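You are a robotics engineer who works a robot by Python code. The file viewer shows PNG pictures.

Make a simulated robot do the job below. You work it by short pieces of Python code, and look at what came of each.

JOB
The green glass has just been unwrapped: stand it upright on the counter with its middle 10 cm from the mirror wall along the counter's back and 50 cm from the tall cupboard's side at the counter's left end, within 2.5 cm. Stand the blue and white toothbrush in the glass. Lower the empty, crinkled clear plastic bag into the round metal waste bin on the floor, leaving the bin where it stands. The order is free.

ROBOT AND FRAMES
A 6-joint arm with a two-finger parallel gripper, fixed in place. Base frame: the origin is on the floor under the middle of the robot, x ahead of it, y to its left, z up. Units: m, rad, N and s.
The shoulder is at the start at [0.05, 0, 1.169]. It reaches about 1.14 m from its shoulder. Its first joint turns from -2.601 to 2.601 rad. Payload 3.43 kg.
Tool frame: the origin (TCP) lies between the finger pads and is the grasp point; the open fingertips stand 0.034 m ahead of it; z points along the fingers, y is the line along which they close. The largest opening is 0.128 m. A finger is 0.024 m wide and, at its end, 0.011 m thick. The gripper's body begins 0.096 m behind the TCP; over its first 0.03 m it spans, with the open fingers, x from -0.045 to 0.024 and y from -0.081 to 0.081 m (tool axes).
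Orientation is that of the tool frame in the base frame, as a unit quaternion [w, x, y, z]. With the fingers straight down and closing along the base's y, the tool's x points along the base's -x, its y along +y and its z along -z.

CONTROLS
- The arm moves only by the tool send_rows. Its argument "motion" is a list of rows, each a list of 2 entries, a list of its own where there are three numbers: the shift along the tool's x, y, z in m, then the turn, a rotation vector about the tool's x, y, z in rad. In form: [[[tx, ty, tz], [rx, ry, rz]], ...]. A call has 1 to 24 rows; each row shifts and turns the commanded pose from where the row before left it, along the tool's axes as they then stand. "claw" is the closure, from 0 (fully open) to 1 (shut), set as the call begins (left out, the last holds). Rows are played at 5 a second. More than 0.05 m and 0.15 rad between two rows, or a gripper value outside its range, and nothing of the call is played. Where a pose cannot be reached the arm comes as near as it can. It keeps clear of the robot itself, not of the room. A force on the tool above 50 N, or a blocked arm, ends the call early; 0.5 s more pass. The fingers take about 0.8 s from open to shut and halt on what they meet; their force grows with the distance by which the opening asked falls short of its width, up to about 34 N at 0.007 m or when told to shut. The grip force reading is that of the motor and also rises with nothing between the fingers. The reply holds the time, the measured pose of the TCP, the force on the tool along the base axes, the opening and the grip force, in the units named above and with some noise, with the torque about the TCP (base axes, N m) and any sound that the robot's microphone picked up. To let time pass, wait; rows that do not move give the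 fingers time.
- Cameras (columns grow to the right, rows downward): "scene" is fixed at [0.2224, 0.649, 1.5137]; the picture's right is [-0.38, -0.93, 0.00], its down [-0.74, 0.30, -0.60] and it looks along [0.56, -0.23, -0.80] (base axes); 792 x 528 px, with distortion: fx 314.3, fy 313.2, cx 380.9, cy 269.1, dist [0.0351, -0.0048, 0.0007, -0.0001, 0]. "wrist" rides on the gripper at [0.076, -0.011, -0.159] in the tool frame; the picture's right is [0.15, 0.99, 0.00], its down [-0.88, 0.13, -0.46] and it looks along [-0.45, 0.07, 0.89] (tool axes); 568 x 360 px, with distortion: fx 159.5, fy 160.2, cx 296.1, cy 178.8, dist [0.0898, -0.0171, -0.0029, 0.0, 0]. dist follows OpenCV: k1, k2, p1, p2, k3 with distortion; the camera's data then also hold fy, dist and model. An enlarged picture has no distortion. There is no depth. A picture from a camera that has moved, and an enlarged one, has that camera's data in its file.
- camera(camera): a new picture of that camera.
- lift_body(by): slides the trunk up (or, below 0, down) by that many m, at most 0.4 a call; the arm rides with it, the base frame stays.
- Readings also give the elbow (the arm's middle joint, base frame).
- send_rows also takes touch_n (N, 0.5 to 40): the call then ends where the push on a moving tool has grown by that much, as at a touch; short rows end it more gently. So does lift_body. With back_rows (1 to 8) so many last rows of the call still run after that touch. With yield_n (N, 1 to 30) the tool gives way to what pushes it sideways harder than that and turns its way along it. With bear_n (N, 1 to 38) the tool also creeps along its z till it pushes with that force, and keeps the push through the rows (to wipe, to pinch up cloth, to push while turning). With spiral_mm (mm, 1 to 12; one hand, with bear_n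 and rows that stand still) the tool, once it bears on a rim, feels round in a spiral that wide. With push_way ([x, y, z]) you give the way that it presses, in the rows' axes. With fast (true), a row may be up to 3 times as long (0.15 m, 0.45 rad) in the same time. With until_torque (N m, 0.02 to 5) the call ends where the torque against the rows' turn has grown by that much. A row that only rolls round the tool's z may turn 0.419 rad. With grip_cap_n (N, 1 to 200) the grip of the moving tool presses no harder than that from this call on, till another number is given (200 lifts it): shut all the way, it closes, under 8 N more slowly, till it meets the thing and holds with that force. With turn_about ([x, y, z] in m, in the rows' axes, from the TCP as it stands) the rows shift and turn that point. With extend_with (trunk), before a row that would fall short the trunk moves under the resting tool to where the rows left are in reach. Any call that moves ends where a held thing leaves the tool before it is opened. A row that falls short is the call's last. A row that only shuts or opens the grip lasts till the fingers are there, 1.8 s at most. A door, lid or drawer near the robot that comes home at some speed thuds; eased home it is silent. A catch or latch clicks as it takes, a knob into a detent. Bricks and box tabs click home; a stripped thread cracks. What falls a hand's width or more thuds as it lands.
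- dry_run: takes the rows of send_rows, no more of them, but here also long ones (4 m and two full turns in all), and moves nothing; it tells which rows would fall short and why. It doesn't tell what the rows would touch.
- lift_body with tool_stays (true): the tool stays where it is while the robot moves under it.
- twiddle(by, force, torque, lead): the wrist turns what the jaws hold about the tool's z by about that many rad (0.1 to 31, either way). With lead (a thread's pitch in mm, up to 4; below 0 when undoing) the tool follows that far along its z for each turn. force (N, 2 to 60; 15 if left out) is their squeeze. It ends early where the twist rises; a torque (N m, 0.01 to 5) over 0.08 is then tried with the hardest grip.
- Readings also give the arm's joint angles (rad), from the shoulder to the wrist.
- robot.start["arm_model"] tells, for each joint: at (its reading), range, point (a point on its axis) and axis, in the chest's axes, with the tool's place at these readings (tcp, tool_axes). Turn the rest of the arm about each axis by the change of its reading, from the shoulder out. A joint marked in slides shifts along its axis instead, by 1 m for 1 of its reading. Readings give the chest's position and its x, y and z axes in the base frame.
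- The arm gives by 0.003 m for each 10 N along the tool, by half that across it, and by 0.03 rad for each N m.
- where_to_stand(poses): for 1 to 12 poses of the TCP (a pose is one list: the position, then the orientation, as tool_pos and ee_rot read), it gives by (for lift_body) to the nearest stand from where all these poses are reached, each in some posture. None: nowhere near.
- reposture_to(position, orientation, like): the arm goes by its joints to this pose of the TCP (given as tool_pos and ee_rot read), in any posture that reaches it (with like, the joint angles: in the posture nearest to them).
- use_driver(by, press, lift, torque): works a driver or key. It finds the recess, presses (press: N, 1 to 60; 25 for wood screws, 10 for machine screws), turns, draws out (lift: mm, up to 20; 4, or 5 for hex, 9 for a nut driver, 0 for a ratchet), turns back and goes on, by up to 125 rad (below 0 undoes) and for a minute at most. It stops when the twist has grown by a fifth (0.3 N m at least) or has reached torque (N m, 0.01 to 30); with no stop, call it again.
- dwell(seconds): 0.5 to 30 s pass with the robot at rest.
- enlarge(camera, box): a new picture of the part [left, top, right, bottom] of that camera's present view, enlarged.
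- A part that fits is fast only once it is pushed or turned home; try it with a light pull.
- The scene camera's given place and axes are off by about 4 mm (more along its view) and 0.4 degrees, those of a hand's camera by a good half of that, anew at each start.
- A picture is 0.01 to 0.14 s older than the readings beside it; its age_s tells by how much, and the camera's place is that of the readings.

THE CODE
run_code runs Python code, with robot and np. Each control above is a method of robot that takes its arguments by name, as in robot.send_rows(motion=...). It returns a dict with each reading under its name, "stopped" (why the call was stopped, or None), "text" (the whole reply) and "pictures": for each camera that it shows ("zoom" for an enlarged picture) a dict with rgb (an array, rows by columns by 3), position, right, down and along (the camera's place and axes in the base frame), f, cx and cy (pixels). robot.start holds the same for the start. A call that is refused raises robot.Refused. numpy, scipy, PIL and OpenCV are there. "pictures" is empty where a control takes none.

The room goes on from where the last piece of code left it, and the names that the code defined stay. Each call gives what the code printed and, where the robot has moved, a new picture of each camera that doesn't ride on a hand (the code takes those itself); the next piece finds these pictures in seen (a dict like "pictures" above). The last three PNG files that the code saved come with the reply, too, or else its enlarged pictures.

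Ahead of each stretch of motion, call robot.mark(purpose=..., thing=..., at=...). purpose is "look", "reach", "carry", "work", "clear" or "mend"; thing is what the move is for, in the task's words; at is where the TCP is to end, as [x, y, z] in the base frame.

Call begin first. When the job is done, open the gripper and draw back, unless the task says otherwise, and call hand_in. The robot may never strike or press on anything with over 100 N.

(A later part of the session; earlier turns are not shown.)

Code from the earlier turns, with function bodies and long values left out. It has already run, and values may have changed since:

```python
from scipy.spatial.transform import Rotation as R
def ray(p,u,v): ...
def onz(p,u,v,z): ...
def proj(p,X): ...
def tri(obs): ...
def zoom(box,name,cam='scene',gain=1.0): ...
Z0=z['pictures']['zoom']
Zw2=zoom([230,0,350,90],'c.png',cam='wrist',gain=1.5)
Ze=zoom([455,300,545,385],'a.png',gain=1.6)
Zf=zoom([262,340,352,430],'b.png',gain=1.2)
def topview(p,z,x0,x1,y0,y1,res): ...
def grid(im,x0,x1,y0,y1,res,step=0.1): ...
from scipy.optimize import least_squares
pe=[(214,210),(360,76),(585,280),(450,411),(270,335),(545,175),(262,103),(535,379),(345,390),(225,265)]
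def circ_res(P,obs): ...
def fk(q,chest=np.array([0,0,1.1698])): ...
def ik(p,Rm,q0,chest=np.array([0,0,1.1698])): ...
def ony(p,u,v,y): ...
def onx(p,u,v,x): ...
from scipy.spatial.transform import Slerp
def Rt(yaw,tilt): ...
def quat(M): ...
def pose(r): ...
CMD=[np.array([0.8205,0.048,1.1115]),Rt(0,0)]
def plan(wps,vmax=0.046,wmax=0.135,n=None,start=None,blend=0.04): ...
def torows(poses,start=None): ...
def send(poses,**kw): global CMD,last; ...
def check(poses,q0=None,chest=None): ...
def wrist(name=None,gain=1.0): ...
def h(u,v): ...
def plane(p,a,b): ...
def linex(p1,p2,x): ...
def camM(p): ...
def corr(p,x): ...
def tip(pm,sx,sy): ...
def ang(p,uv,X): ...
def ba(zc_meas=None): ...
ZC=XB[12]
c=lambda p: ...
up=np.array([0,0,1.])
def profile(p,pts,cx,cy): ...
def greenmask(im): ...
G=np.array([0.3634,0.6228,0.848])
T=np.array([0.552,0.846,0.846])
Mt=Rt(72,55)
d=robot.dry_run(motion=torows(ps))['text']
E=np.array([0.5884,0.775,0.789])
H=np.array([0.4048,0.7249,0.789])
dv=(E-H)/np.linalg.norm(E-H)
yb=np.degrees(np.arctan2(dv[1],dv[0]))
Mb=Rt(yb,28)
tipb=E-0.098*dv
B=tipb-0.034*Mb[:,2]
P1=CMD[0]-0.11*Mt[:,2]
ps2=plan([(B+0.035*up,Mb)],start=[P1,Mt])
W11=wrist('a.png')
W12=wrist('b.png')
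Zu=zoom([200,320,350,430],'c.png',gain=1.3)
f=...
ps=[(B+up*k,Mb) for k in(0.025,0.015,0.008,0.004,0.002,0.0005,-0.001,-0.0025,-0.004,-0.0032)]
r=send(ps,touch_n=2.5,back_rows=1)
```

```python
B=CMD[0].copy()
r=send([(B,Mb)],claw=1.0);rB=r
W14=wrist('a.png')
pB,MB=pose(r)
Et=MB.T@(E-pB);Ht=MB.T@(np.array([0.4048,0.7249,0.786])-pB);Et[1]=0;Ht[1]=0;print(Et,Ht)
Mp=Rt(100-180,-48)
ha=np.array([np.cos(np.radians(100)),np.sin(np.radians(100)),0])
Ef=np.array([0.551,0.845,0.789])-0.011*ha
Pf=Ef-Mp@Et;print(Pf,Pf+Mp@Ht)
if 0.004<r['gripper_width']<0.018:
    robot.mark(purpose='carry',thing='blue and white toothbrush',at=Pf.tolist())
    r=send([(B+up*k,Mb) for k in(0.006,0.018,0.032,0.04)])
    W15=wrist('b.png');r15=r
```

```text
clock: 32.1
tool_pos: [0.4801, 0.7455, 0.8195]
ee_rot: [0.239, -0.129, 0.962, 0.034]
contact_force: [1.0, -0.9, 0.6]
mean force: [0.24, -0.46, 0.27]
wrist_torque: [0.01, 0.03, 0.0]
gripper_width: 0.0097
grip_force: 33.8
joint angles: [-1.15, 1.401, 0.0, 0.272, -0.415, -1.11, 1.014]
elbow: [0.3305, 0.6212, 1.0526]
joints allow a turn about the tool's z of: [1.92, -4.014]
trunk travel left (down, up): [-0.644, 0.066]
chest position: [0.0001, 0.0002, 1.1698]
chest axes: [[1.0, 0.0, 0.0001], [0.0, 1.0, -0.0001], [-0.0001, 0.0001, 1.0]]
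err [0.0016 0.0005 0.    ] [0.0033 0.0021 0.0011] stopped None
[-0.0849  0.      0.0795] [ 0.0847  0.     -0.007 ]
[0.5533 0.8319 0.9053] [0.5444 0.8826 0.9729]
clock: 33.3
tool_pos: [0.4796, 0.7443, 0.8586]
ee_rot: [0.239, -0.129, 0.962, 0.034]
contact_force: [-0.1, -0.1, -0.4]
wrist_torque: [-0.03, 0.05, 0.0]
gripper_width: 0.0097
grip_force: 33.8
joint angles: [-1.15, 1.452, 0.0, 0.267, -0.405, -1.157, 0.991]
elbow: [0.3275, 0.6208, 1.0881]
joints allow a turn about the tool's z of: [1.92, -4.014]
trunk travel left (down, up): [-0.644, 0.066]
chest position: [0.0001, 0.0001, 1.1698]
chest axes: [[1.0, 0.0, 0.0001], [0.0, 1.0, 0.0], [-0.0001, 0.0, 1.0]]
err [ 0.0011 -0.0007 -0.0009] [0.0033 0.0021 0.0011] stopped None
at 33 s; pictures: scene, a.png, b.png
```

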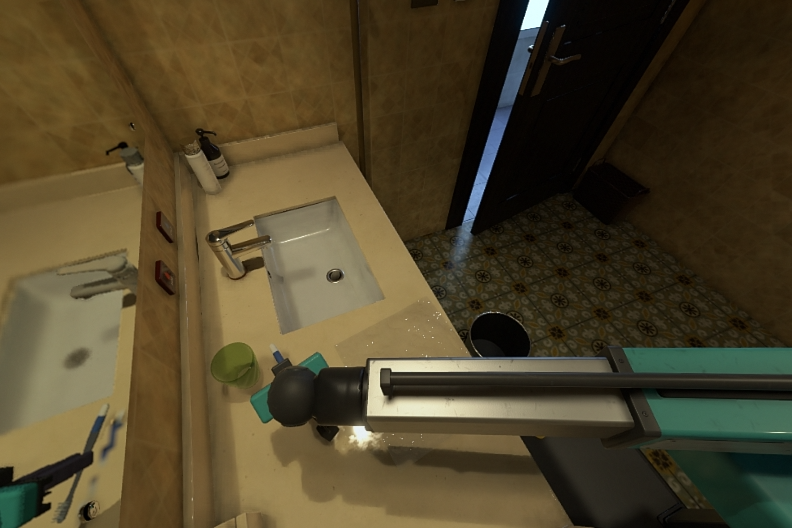

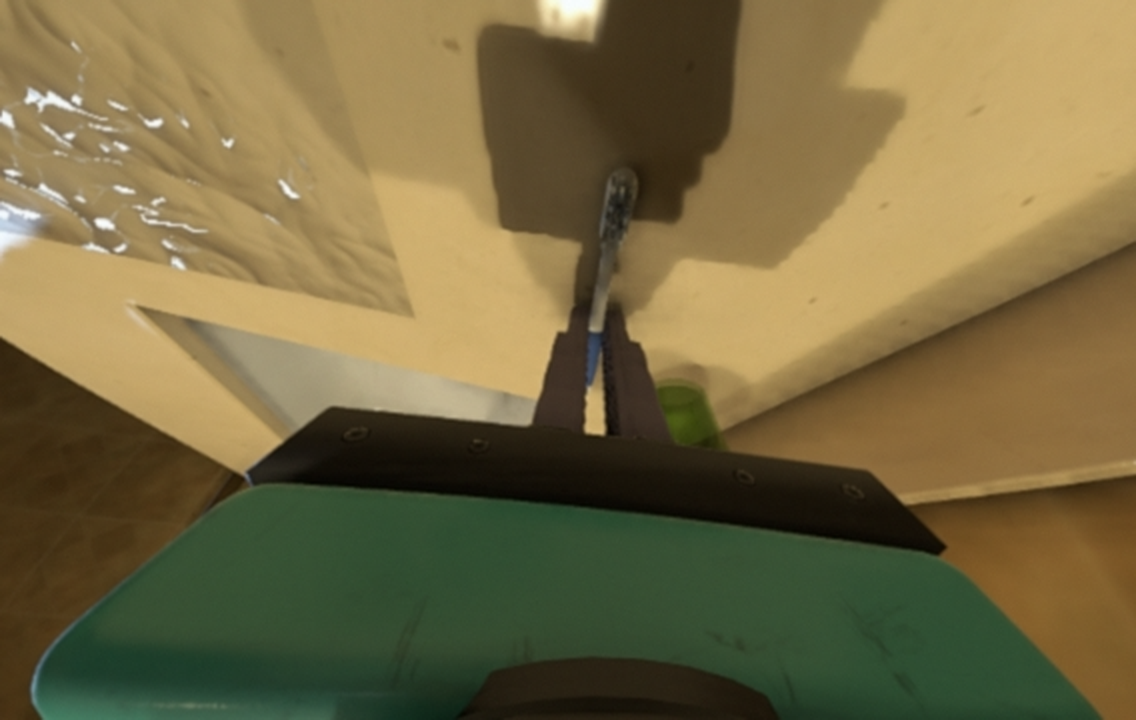

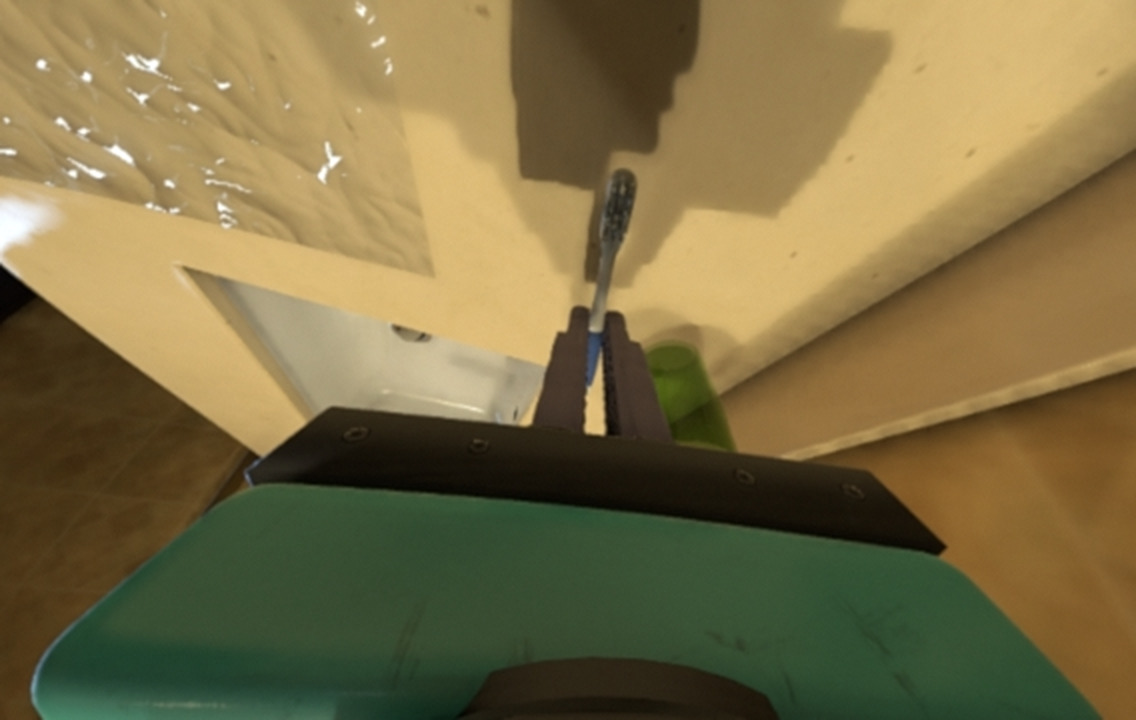

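```python
Pa=Pf+0.118*up+0.006*ha
Mmid=Slerp([0,1],R.from_matrix([Mb,Mp]))([0.55]).as_matrix()[0]
ps=plan([(np.array([0.51,0.78,0.985]),Mmid),(Pa,Mp)],blend=0.15);q=check(ps)
for P,N in ps:print('end',P+N@Et,'head',P+N@Ht,'cam',P+N@np.array([0.09,0,-0.159]))
d=robot.dry_run(motion=torows(ps))['text'];print(d)
```

```text
[0.4797 0.7464 0.8645] [-1.15  1.46  0.    0.27 -0.38 -1.17  1.01] True 0.0 [0.3733 0.7155 1.0841]
[0.4824 0.7494 0.8754] [-1.13  1.48  0.    0.28 -0.32 -1.2   1.05] True 0.0 [0.3871 0.7169 1.0998]
[0.4862 0.7536 0.8905] [-1.11  1.51  0.    0.28 -0.24 -1.23  1.11] True 0.0 [0.4064 0.7174 1.1203]
[0.49   0.7579 0.9056] [-1.09  1.53  0.    0.29 -0.16 -1.26  1.18] True 0.0 [0.4257 0.7161 1.1393]
[0.4938 0.7621 0.9207] [-1.07  1.55  0.    0.3  -0.08 -1.28  1.25] True 0.0 [0.4446 0.7133 1.1568]
[0.4976 0.7663 0.9358] [-1.04  1.57  0.    0.3  -0.   -1.3   1.32] True 0.0 [0.463  0.7091 1.1725]
[0.5018 0.7711 0.9496] [-1.02  1.59  0.    0.31  0.07 -1.31  1.39] True 0.0 [0.4809 0.7041 1.1854]
[0.5062 0.7764 0.9622] [-1.    1.6   0.    0.31  0.15 -1.31  1.47] True 0.0 [0.4979 0.6986 1.1954]
[0.511  0.7824 0.9736] [-0.98  1.61  0.    0.31  0.22 -1.31  1.55] True 0.0 [0.514  0.6927 1.2026]
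[0.516  0.7888 0.9837] [-0.96  1.62  0.    0.32  0.3  -1.3   1.63] True 0.0 [0.5288 0.6866 1.2071]
[0.5215 0.7959 0.9925] [-0.94  1.62  0.    0.32  0.37 -1.28  1.71] True 0.0 [0.5423 0.6807 1.2088]
[0.5272 0.8036 0.9999] [-0.93  1.62  0.    0.32  0.44 -1.25  1.79] True 0.0 [0.5543 0.6751 1.2079]
[0.5333 0.8119 1.0061] [-0.92  1.61  0.    0.33  0.5  -1.22  1.87] True 0.0 [0.5647 0.6701 1.2047]
[0.5395 0.8204 1.0117] [-0.9   1.61  0.    0.33  0.57 -1.18  1.95] True 0.0 [0.5731 0.6655 1.1999]
[0.5457 0.8289 1.0174] [-0.9   1.6   0.    0.33  0.63 -1.13  2.03] True 0.0 [0.5795 0.6614 1.1943]
[0.5502 0.835  1.0214] [-0.89  1.59  0.    0.33  0.67 -1.1   2.09] True 0.0 [0.5829 0.6588 1.19  ]
[0.5523 0.8378 1.0233] [-0.89  1.59  0.    0.33  0.69 -1.08  2.11] True 0.0 [0.584  0.6578 1.1879]
end [0.588  0.7732 0.8317] head [0.403  0.7287 0.8326] cam [0.3326 0.7086 0.966 ]
end [0.5902 0.7704 0.837 ] head [0.403  0.7381 0.8476] cam [0.3392 0.7173 0.9841]
end [0.5921 0.767  0.8443] head [0.4041 0.751  0.869 ] cam [0.3497 0.7285 1.0093]
end [0.5927 0.7642 0.8513] head [0.4066 0.7638 0.891 ] cam [0.3616 0.7385 1.0341]
end [0.592  0.7622 0.8583] head [0.4104 0.7763 0.9135] cam [0.3748 0.7471 1.0585]
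end [0.5901 0.7611 0.8654] head [0.4156 0.7883 0.9363] cam [0.3891 0.7544 1.0822]
end [0.5875 0.7616 0.8715] head [0.4224 0.8003 0.9581] cam [0.4046 0.7608 1.104 ]
end [0.5841 0.7637 0.8768] head [0.4309 0.8121 0.9788] cam [0.4211 0.7664 1.1235]
end [0.5803 0.7674 0.8814] head [0.4409 0.8236 0.9981] cam [0.4383 0.771  1.1408]
end [0.5761 0.7729 0.8854] head [0.4523 0.8348 1.016 ] cam [0.4562 0.7747 1.1557]
end [0.5718 0.7802 0.8888] head [0.4651 0.8455 1.0322] cam [0.4744 0.7777 1.1681]
end [0.5674 0.7892 0.8917] head [0.4791 0.8558 1.0466] cam [0.4928 0.7799 1.1778]
end [0.5632 0.8    0.8943] head [0.4942 0.8654 1.0592] cam [0.5111 0.7814 1.1849]
end [0.5592 0.8121 0.8974] head [0.51   0.8742 1.0704] cam [0.5288 0.7821 1.1901]
end [0.5554 0.8252 0.9015] head [0.5261 0.8818 1.0809] cam [0.5457 0.7819 1.1939]
end [0.5529 0.8353 0.9051] head [0.5379 0.8865 1.0879] cam [0.5572 0.7812 1.1959]
end [0.5519 0.8401 0.907 ] head [0.5433 0.8885 1.0909] cam [0.5623 0.7808 1.1966]
every row is in reach
at 33 s; pictures: scene
```

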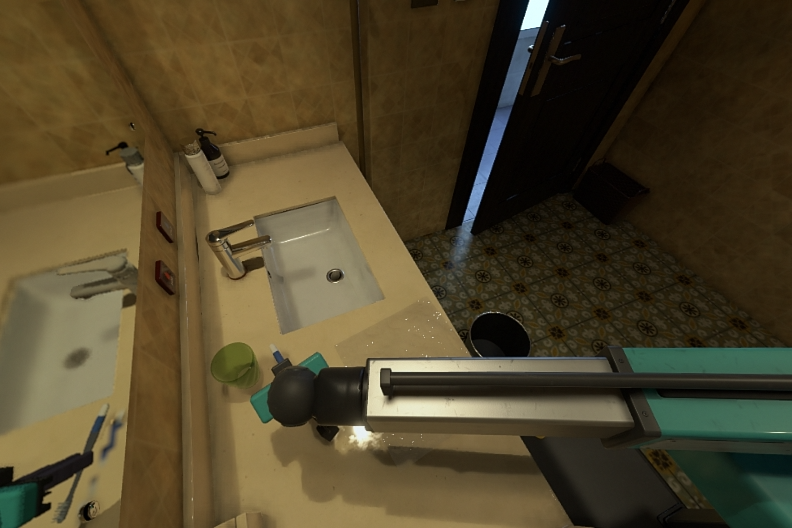

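```python
ps=plan([(np.array([0.51,0.78,1.015]),Mmid),(Pa,Mp)],blend=0.15)
r=send(ps);r16=r
W16=wrist('a.png')
Zv=zoom([150,280,300,400],'b.png',gain=1.3)
p,M=pose(r);print(proj(c(Zv),[p+M@Et,p+M@Ht]))
```

```text
clock: 37.0
tool_pos: [0.5534, 0.8377, 1.0215]
ee_rot: [-0.31, 0.588, 0.7, 0.261]
contact_force: [0.3, 0.1, -0.2]
wrist_torque: [0.0, -0.01, -0.01]
gripper_width: 0.0097
grip_force: 33.4
joint angles: [-0.888, 1.592, 0.0, 0.33, 0.688, -1.084, 2.112]
elbow: [0.5245, 0.5819, 1.1833]
joints allow a turn about the tool's z of: [0.873, -5.061]
trunk travel left (down, up): [-0.644, 0.066]
chest position: [0.0002, 0.0002, 1.1698]
chest axes: [[1.0, 0.0, 0.0001], [0.0, 1.0, -0.0001], [-0.0001, 0.0001, 1.0]]
err [ 0.0011 -0.0001 -0.0018] [-0.0031 -0.0014 -0.0014] stopped None
[[415.0783 330.4497]
 [ 67.247  204.3334]]
at 37 s; pictures: scene, a.png, b.png
```

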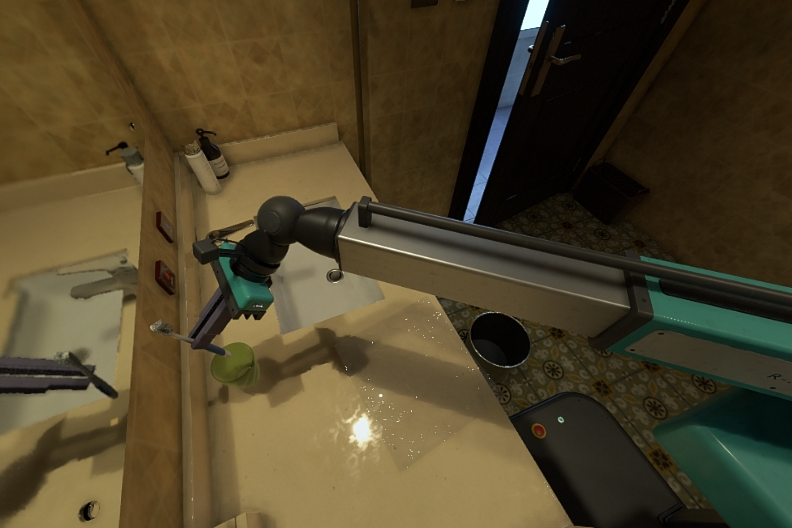

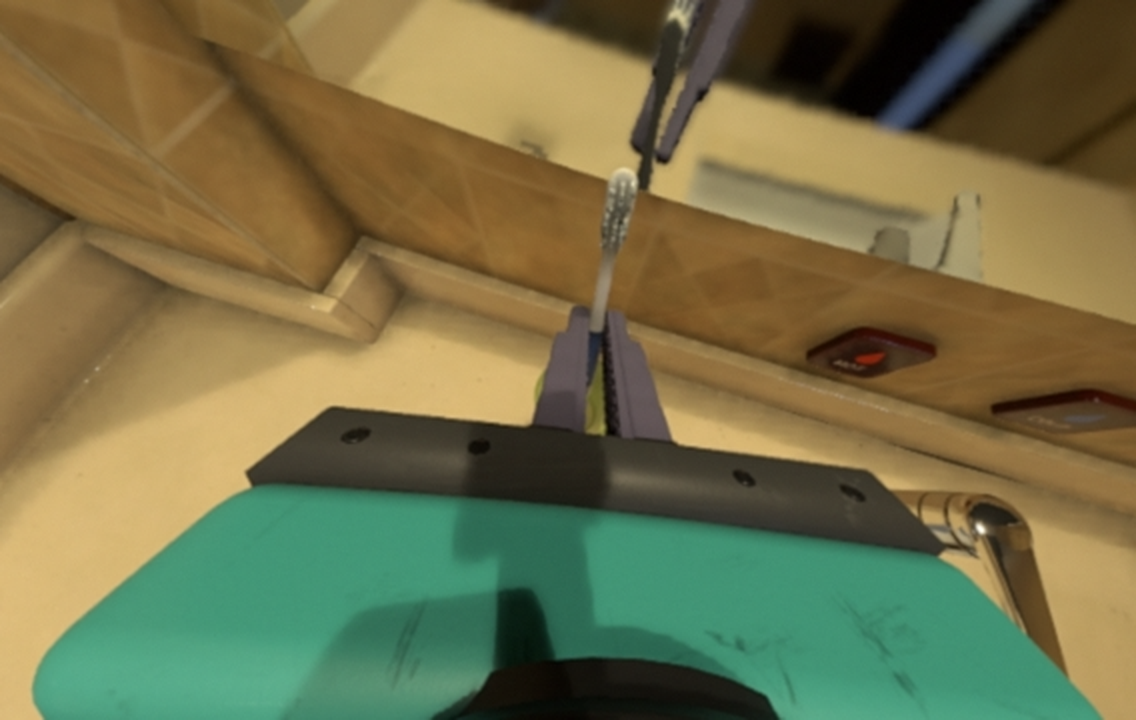

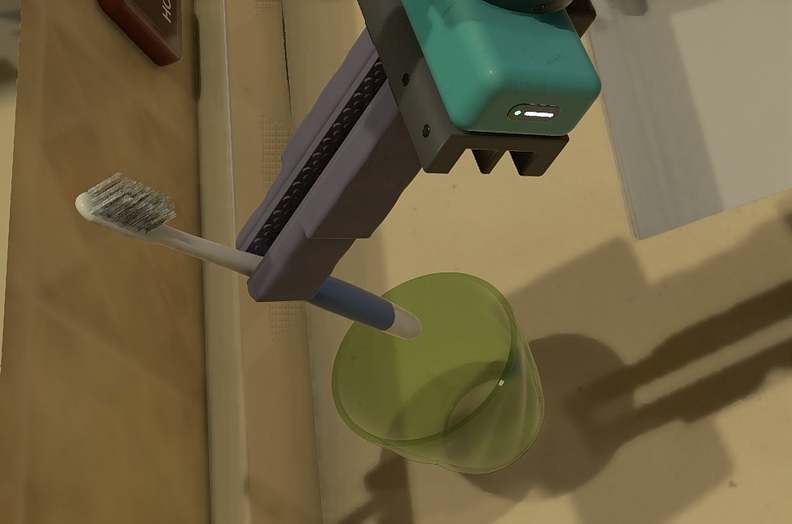

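```python
Pf2=Pf+np.array([-0.001,0.001,0])
ps=plan([(Pf2+0.018*up,Mp)],vmax=0.028)
r=send(ps)
if not r['stopped']:
    r=send([(Pf2+up*k,Mp) for k in(0.014,0.011,0.008,0.006,0.004,0.002,0,-0.002)],touch_n=1.5)
CMD[1]=Mp
W17=wrist('a.png')
Zv2=zoom([165,310,285,400],'b.png',gain=1.3)
p,M=pose(r);print(p+M@Et,proj(c(Zv2),[p+M@Et,p+M@Ht]))
```

```text
clock: 38.6
tool_pos: [0.5549, 0.8315, 0.9216]
ee_rot: [-0.31, 0.586, 0.702, 0.26]
contact_force: [0.1, 0.8, 0.4]
wrist_torque: [0.03, -0.01, 0.0]
gripper_width: 0.0097
grip_force: 33.6
joint angles: [-0.883, 1.473, 0.0, 0.328, 0.737, -0.997, 2.014]
elbow: [0.523, 0.5766, 1.0976]
joints allow a turn about the tool's z of: [0.873, -4.887]
trunk travel left (down, up): [-0.644, 0.066]
chest position: [0.0002, 0.0002, 1.1698]
chest axes: [[1.0, 0.0, 0.0001], [0.0, 1.0, -0.0001], [-0.0001, 0.0001, 1.0]]
err [ 0.0026 -0.0014 -0.0017] [-0.0043 -0.0025  0.0043] stopped None
clock: 40.5
tool_pos: [0.5539, 0.8324, 0.9091]
ee_rot: [-0.309, 0.587, 0.702, 0.26]
contact_force: [0.3, 0.6, 0.8]
wrist_torque: [-0.01, -0.02, 0.02]
gripper_width: 0.0097
grip_force: 33.9
joint angles: [-0.885, 1.459, 0.0, 0.33, 0.74, -0.984, 2.005]
elbow: [0.5244, 0.5753, 1.0861]
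joints allow a turn about the tool's z of: [0.873, -4.887]
trunk travel left (down, up): [-0.644, 0.066]
chest position: [0.0001, 0.0001, 1.1698]
chest axes: [[1.0, 0.0, 0.0001], [0.0, 1.0, 0.0], [-0.0001, 0.0, 1.0]]
stopped in row 7: the force on the tool changed by as much as was asked; the commanded pose now lies on the row's line, as far along as the tool got
err [ 0.0016 -0.0005  0.0058] [-0.0061 -0.0034  0.0024] stopped stopped in row 7: the force on the tool changed by as much as was asked; the commanded pose now lies on the row's line, as far along as the tool got
[0.5539 0.834  0.7928] [[544.567  366.5812]
 [190.779  257.2152]]
at 40 s; pictures: scene, a.png, b.png
```

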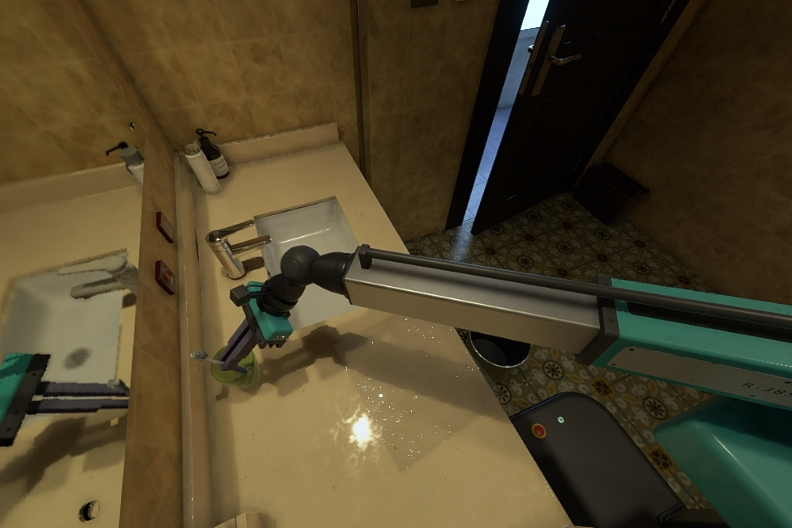

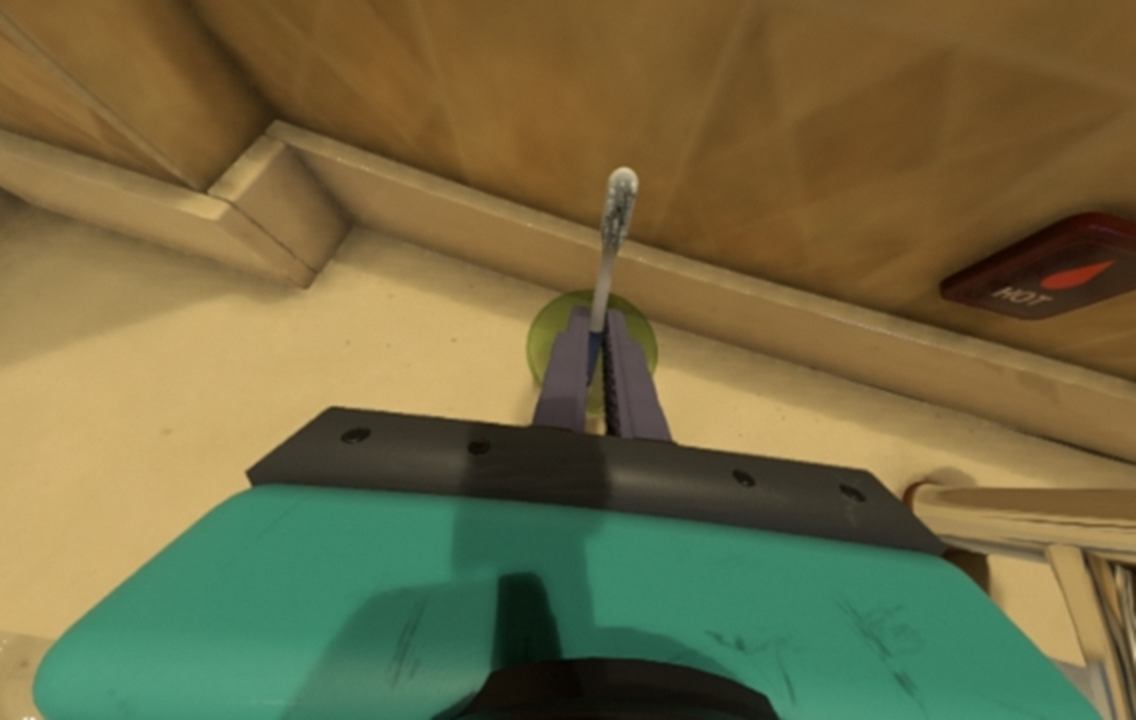

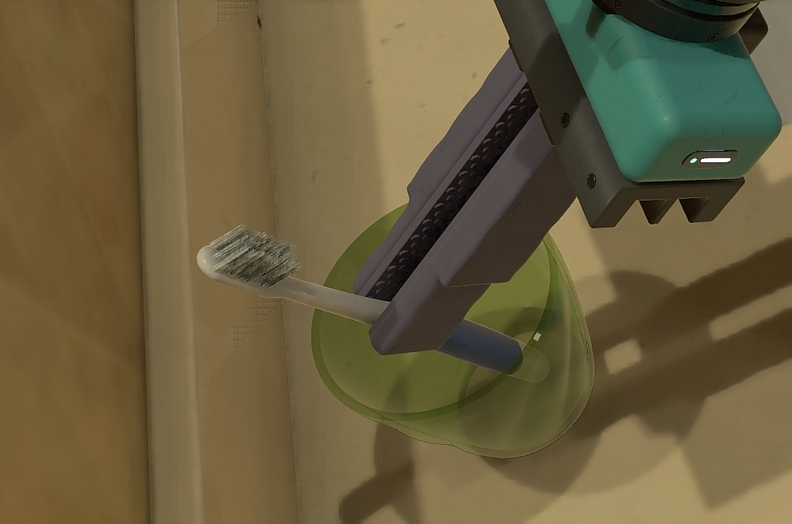

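```python
ZC=0.783
bc=np.array([onz(c(Z0),u,v,ZC+.003) for u,v in[(270,164),(499,40),(700,296),(432,480)]]);print(bc,bc.mean(0))
f=least_squares(circ_res,[0.55,0,0.3,0.12],args=([(c(Ze),pe),(c(Zw2),[(265,20),(160,160),(382,165),(272,301),(190,65),(350,70),(200,268),(345,262)])],));print('bin',f.x,np.round(f.fun,4));BIN=f.x
P2=CMD[0]-0.07*Mp[:,2]+0.008*up
robot.mark(purpose='clear',thing='blue and white toothbrush',at=P2.tolist())
r=send([(CMD[0].copy(),Mp)]*2+plan([(P2,Mp)],vmax=0.028),claw=0.81)
Zv3=zoom([165,310,285,400],'a.png',gain=1.3)
W18=wrist('b.png')
```

```text
[[0.5486 0.6368 0.786 ]
 [0.5902 0.3649 0.786 ]
 [0.286  0.3222 0.786 ]
 [0.2508 0.598  0.786 ]] [0.4189 0.4805 0.786 ]
bin [ 0.5527 -0.0422  0.2468  0.1261] [ 0.0007 -0.0001  0.0012 -0.0001  0.0002 -0.001   0.0023 -0.0011  0.0004
  0.0007  0.0023 -0.0007  0.0007 -0.0001 -0.0008 -0.0014  0.0005 -0.0038]
clock: 42.7
tool_pos: [0.5624, 0.7804, 0.9634]
ee_rot: [-0.309, 0.587, 0.702, 0.26]
contact_force: [-0.2, -0.1, 0.1]
wrist_torque: [0.02, -0.02, -0.01]
gripper_width: 0.0248
grip_force: 0.0
joint angles: [-0.836, 1.52, 0.0, 0.291, 0.733, -1.061, 2.011]
elbow: [0.5245, 0.5266, 1.1346]
joints allow a turn about the tool's z of: [0.873, -4.887]
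trunk travel left (down, up): [-0.644, 0.066]
chest position: [0.0002, 0.0001, 1.1698]
chest axes: [[1.0, 0.0, 0.0001], [0.0, 1.0, 0.0], [-0.0001, 0.0, 1.0]]
err [-0.0005 -0.0008 -0.0005] [-0.0061 -0.0034  0.0024] stopped None
at 43 s; pictures: scene, a.png, b.png
```

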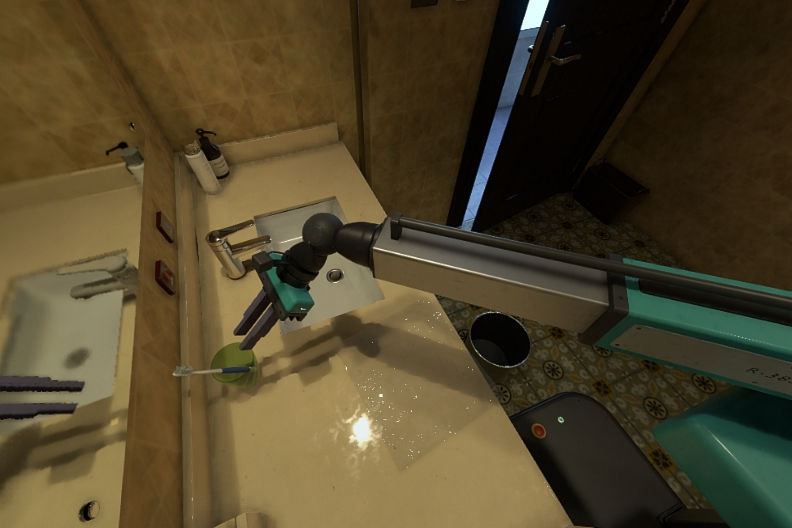

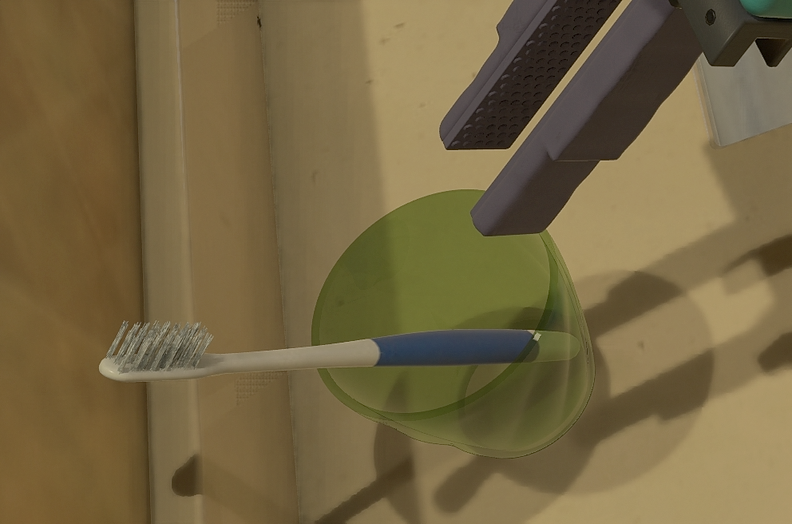

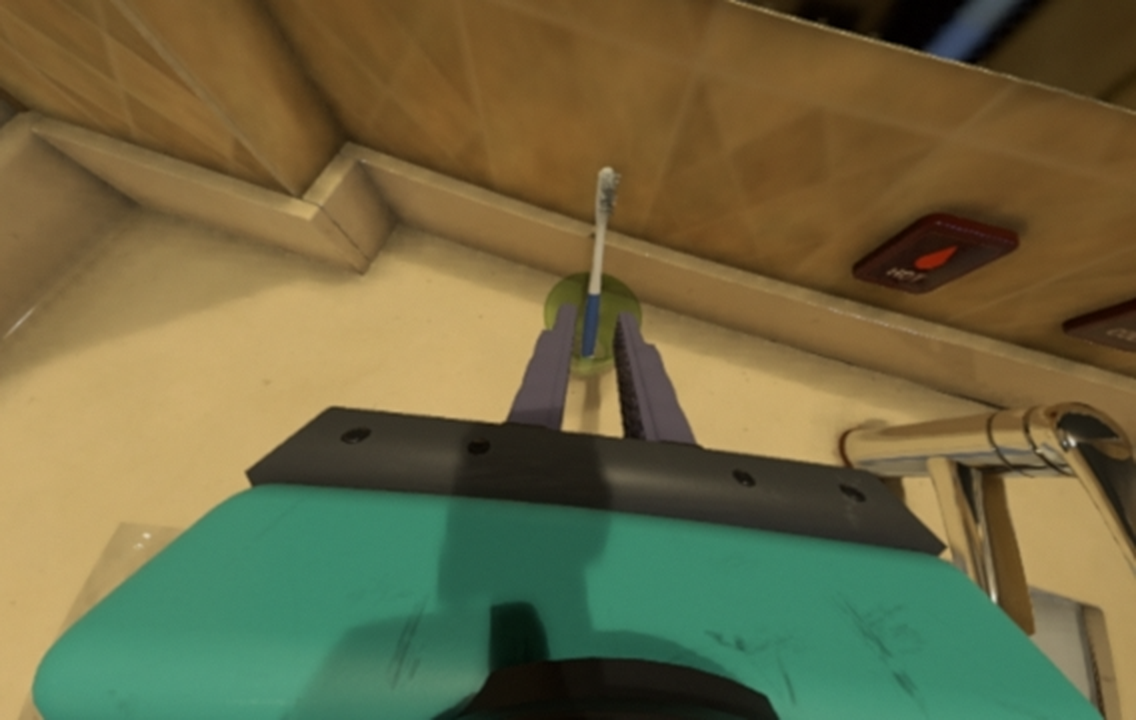

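```python
Mk=Rt(-82,0);K=np.array([0.419,0.481,ZC+0.034+0.001])
ps=plan([(K+np.array([0.015,0.035,0.055]),Mk),(K+0.012*up,Mk)],blend=0.05);q=check(ps)
d=robot.dry_run(motion=torows(ps))['text'];print(d);assert 'every row' in d
robot.mark(purpose='reach',thing='clear plastic bag',at=K.tolist())
r=send(ps,claw=0.45)
assert not r['stopped']
r=send([(K+up*k,Mk) for k in(0.008,0.005,0.003,0.001,-0.001,-0.003)],touch_n=3)
CMD[1]=Mk
W19=wrist('a.png')
Zb1=zoom([320,285,520,480],'b.png',gain=1.3)
```

```text
[0.5567 0.7684 0.9595] [-0.84  1.52  0.    0.28  0.69 -1.08  2.04] True 0.0 [0.5871 0.595  1.1314]
[0.5431 0.7404 0.95  ] [-0.84  1.53  0.    0.26  0.6  -1.12  2.09] True 0.0 [0.5705 0.5826 1.1367]
[0.5242 0.7016 0.9366] [-0.85  1.53  0.    0.23  0.48 -1.18  2.15] True 0.0 [0.5471 0.5674 1.1416]
[0.5053 0.6627 0.9233] [-0.86  1.53  0.    0.21  0.37 -1.25  2.21] True 0.0 [0.5236 0.5542 1.1434]
[0.4865 0.6239 0.91  ] [-0.88  1.53  0.    0.19  0.26 -1.31  2.26] True 0.0 [0.4999 0.5428 1.1418]
[0.4676 0.5851 0.8967] [-0.9   1.52  0.    0.16  0.16 -1.38  2.3 ] True 0.0 [0.4761 0.5325 1.1369]
[0.449  0.5467 0.8825] [-0.91  1.51  0.    0.14  0.07 -1.44  2.33] True 0.0 [0.4529 0.5223 1.1273]
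[0.4328 0.5121 0.8616] [-0.92  1.47  0.    0.12  0.02 -1.46  2.35] True 0.0 [0.4337 0.5063 1.1075]
[0.4229 0.4901 0.8412] [-0.92  1.44  0.    0.1  -0.   -1.44  2.35] True 0.0 [0.4229 0.4901 1.0872]
[0.419 0.481 0.83 ] [-0.92  1.42  0.    0.09  0.   -1.42  2.35] True 0.0 [0.419 0.481 1.076]
every row is in reach
clock: 45.0
tool_pos: [0.4189, 0.4802, 0.8308]
ee_rot: [-0.002, 0.655, 0.756, -0.002]
contact_force: [-0.2, -0.2, 0.2]
wrist_torque: [0.02, 0.01, 0.01]
gripper_width: 0.0701
grip_force: 0.1
joint angles: [-0.915, 1.419, 0.0, 0.093, 0.003, -1.421, 2.34]
elbow: [0.359, 0.4036, 1.0936]
joints allow a turn about the tool's z of: [0.524, -5.236]
trunk travel left (down, up): [-0.644, 0.066]
chest position: [0.0001, 0.0002, 1.1698]
chest axes: [[1.0, 0.0, 0.0002], [0.0, 1.0, -0.0001], [-0.0002, 0.0001, 1.0]]
err [-0.0001 -0.0008  0.0008] [-0.0004  0.0056  0.0033] stopped None
clock: 46.8
tool_pos: [0.419, 0.4816, 0.8183]
ee_rot: [-0.001, 0.655, 0.756, -0.001]
contact_force: [0.0, -0.2, 1.1]
wrist_torque: [0.01, -0.03, -0.03]
gripper_width: 0.0701
grip_force: 0.1
joint angles: [-0.915, 1.4, 0.0, 0.096, 0.002, -1.401, 2.342]
elbow: [0.361, 0.4035, 1.0817]
joints allow a turn about the tool's z of: [0.524, -5.236]
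trunk travel left (down, up): [-0.644, 0.066]
chest position: [0.0001, 0.0001, 1.1698]
chest axes: [[1.0, 0.0, 0.0002], [0.0, 1.0, 0.0], [-0.0002, 0.0, 1.0]]
stopped in row 6: the force on the tool changed by as much as was asked; the commanded pose now lies on the row's line, as far along as the tool got
err [0.     0.0006 0.0033] [-0.0002  0.0028  0.0033] stopped stopped in row 6: the force on the tool changed by as much as was asked; the commanded pose now lies on the row's line, as far along as the tool got
at 47 s; pictures: scene, a.png, b.png
```

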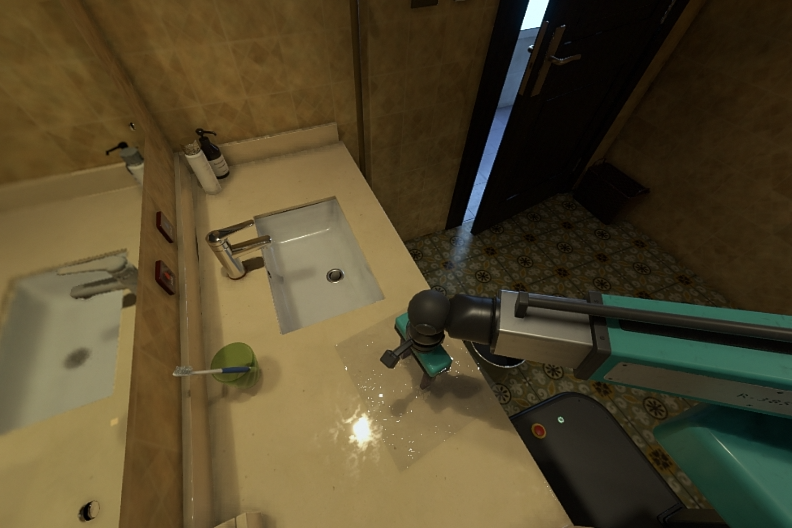

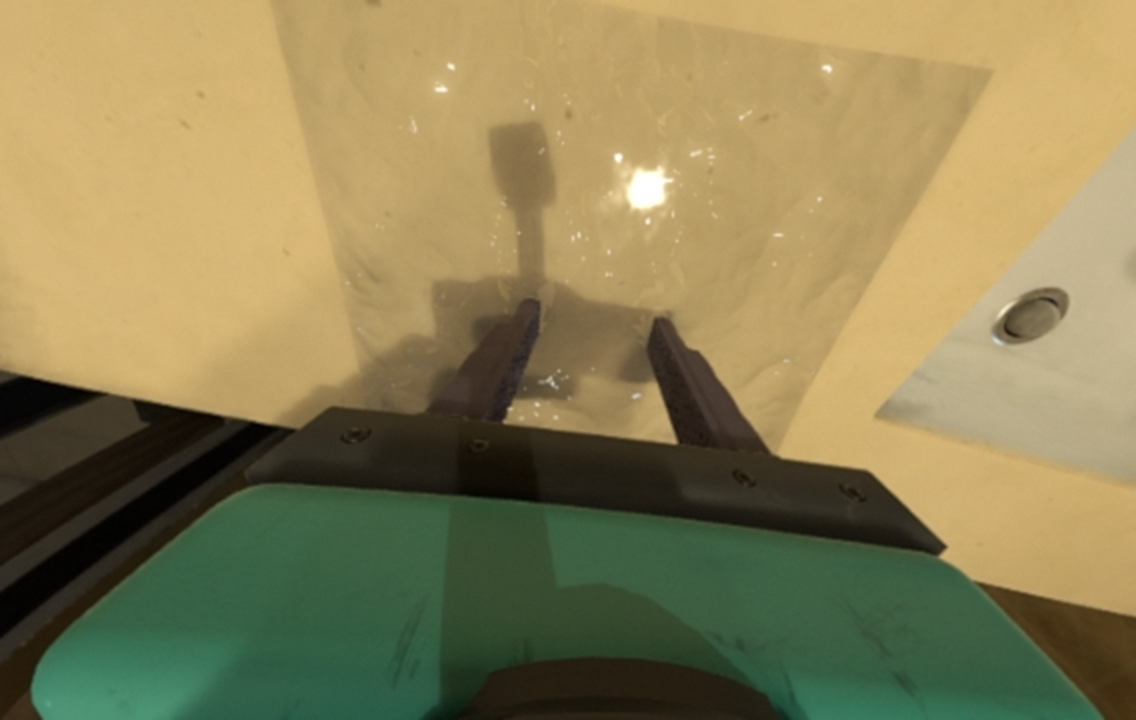

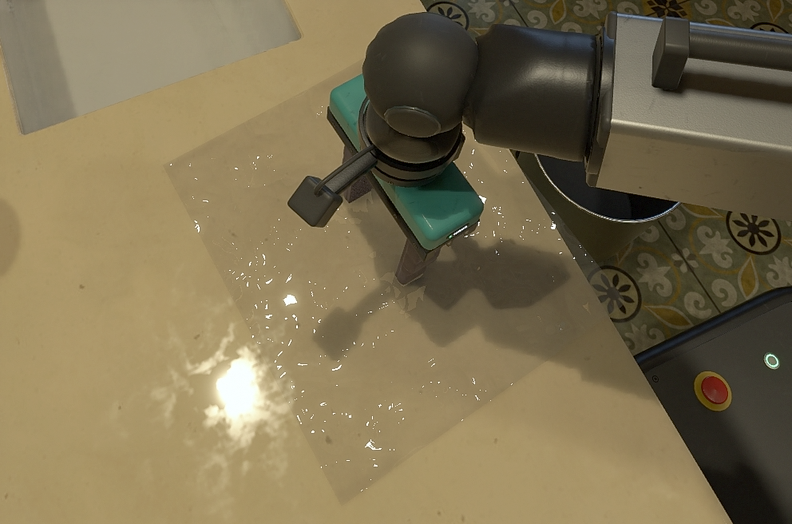

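```python
z3=[[[0,0,0],[0,0,0]]]
r=robot.send_rows(motion=z3*2,bear_n=5);print(r['text'])
r=robot.send_rows(motion=z3*5,bear_n=5,claw=1.0);print(r['text']);last=r
CMD=[pose(r)[0],Mk]
W20=wrist('a.png')
Zb2=zoom([320,285,520,480],'b.png',gain=1.3)
```

```text
clock: 51.9
tool_pos: [0.4194, 0.4814, 0.8181]
ee_rot: [0.0, 0.655, 0.755, 0.0]
contact_force: [0.7, 0.5, 4.7]
mean force: [0.07, 0.32, 3.8]
wrist_torque: [0.09, -0.09, 0.03]
gripper_width: 0.0701
grip_force: 0.0
joint angles: [-0.915, 1.4, 0.0, 0.096, 0.002, -1.4, 2.34]
elbow: [0.3612, 0.4037, 1.0799]
joints allow a turn about the tool's z of: [0.524, -5.236]
trunk travel left (down, up): [-0.644, 0.066]
chest position: [-0.0001, -0.0001, 1.1699]
chest axes: [[1.0, 0.0, 0.0004], [0.0, 1.0, 0.0002], [-0.0004, -0.0002, 1.0]]
clock: 55.0
tool_pos: [0.4194, 0.4813, 0.8185]
ee_rot: [0.001, 0.655, 0.756, -0.001]
contact_force: [0.6, 0.1, 2.6]
mean force: [0.32, 0.04, 5.04]
wrist_torque: [0.02, -0.03, 0.03]
gripper_width: 0.0016
grip_force: 34.3
joint angles: [-0.916, 1.4, 0.0, 0.096, -0.002, -1.401, 2.342]
elbow: [0.3591, 0.4052, 1.0823]
joints allow a turn about the tool's z of: [0.524, -5.236]
trunk travel left (down, up): [-0.644, 0.066]
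chest position: [-0.0, -0.0, 1.1697]
chest axes: [[1.0, 0.0, 0.0003], [0.0, 1.0, 0.0001], [-0.0003, -0.0001, 1.0]]
at 55 s; pictures: scene, a.png, b.png
```

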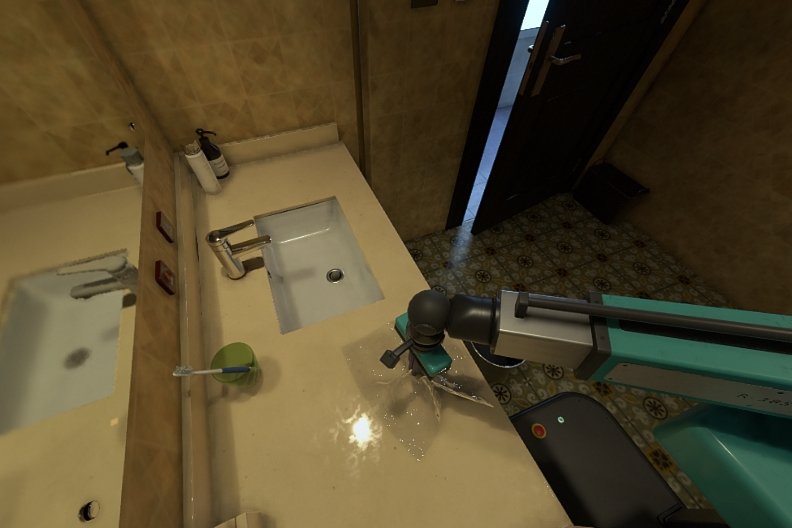

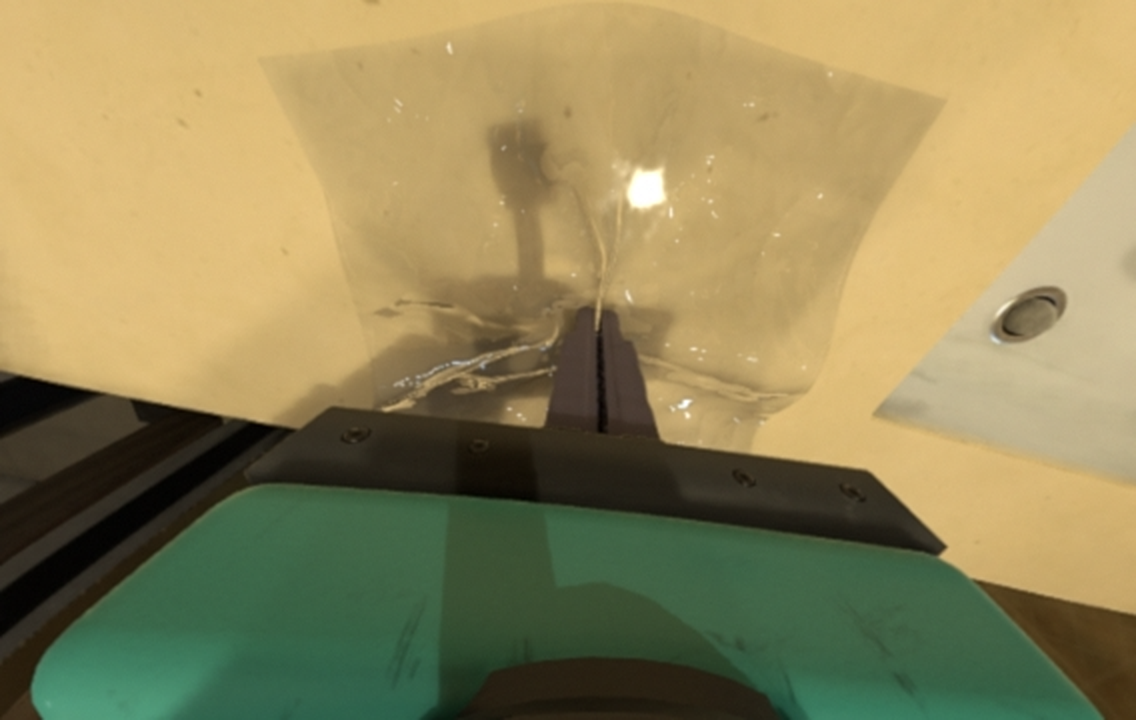

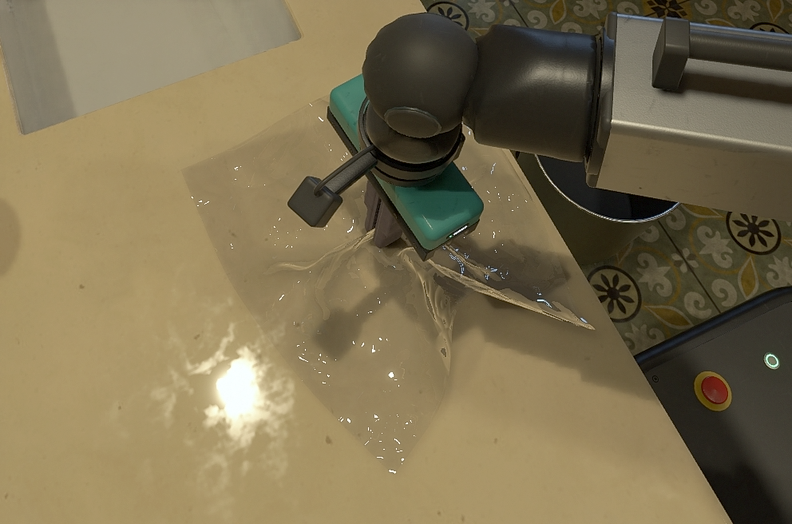

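```python
robot.mark(purpose='carry',thing='clear plastic bag',at=[0.553,-0.04,0.2])
ps=plan([(np.array([0.421,0.476,0.95]),Mk),(np.array([0.45,0.43,1.02]),Mk)],vmax=0.032,blend=0.05)
r=send(ps)
W21=wrist('a.png')
Zb3=zoom([320,240,560,460],'b.png',gain=1.3)
```

```text
clock: 57.5
tool_pos: [0.4519, 0.4299, 1.0198]
ee_rot: [0.001, 0.655, 0.756, -0.003]
contact_force: [-0.7, -0.4, -0.3]
wrist_torque: [0.04, 0.03, 0.03]
gripper_width: 0.0016
grip_force: 34.6
joint angles: [-0.819, 1.733, 0.0, 0.079, -0.002, -1.737, 2.246]
elbow: [0.3851, 0.3585, 1.2473]
joints allow a turn about the tool's z of: [0.698, -5.236]
trunk travel left (down, up): [-0.644, 0.066]
chest position: [0.0002, 0.0001, 1.1698]
chest axes: [[1.0, 0.0, 0.0], [0.0, 1.0, 0.0], [0.0, 0.0, 1.0]]
err [ 0.0019 -0.0001 -0.0002] [-0.0058  0.0024  0.0033] stopped None
at 58 s; pictures: scene, a.png, b.png
```

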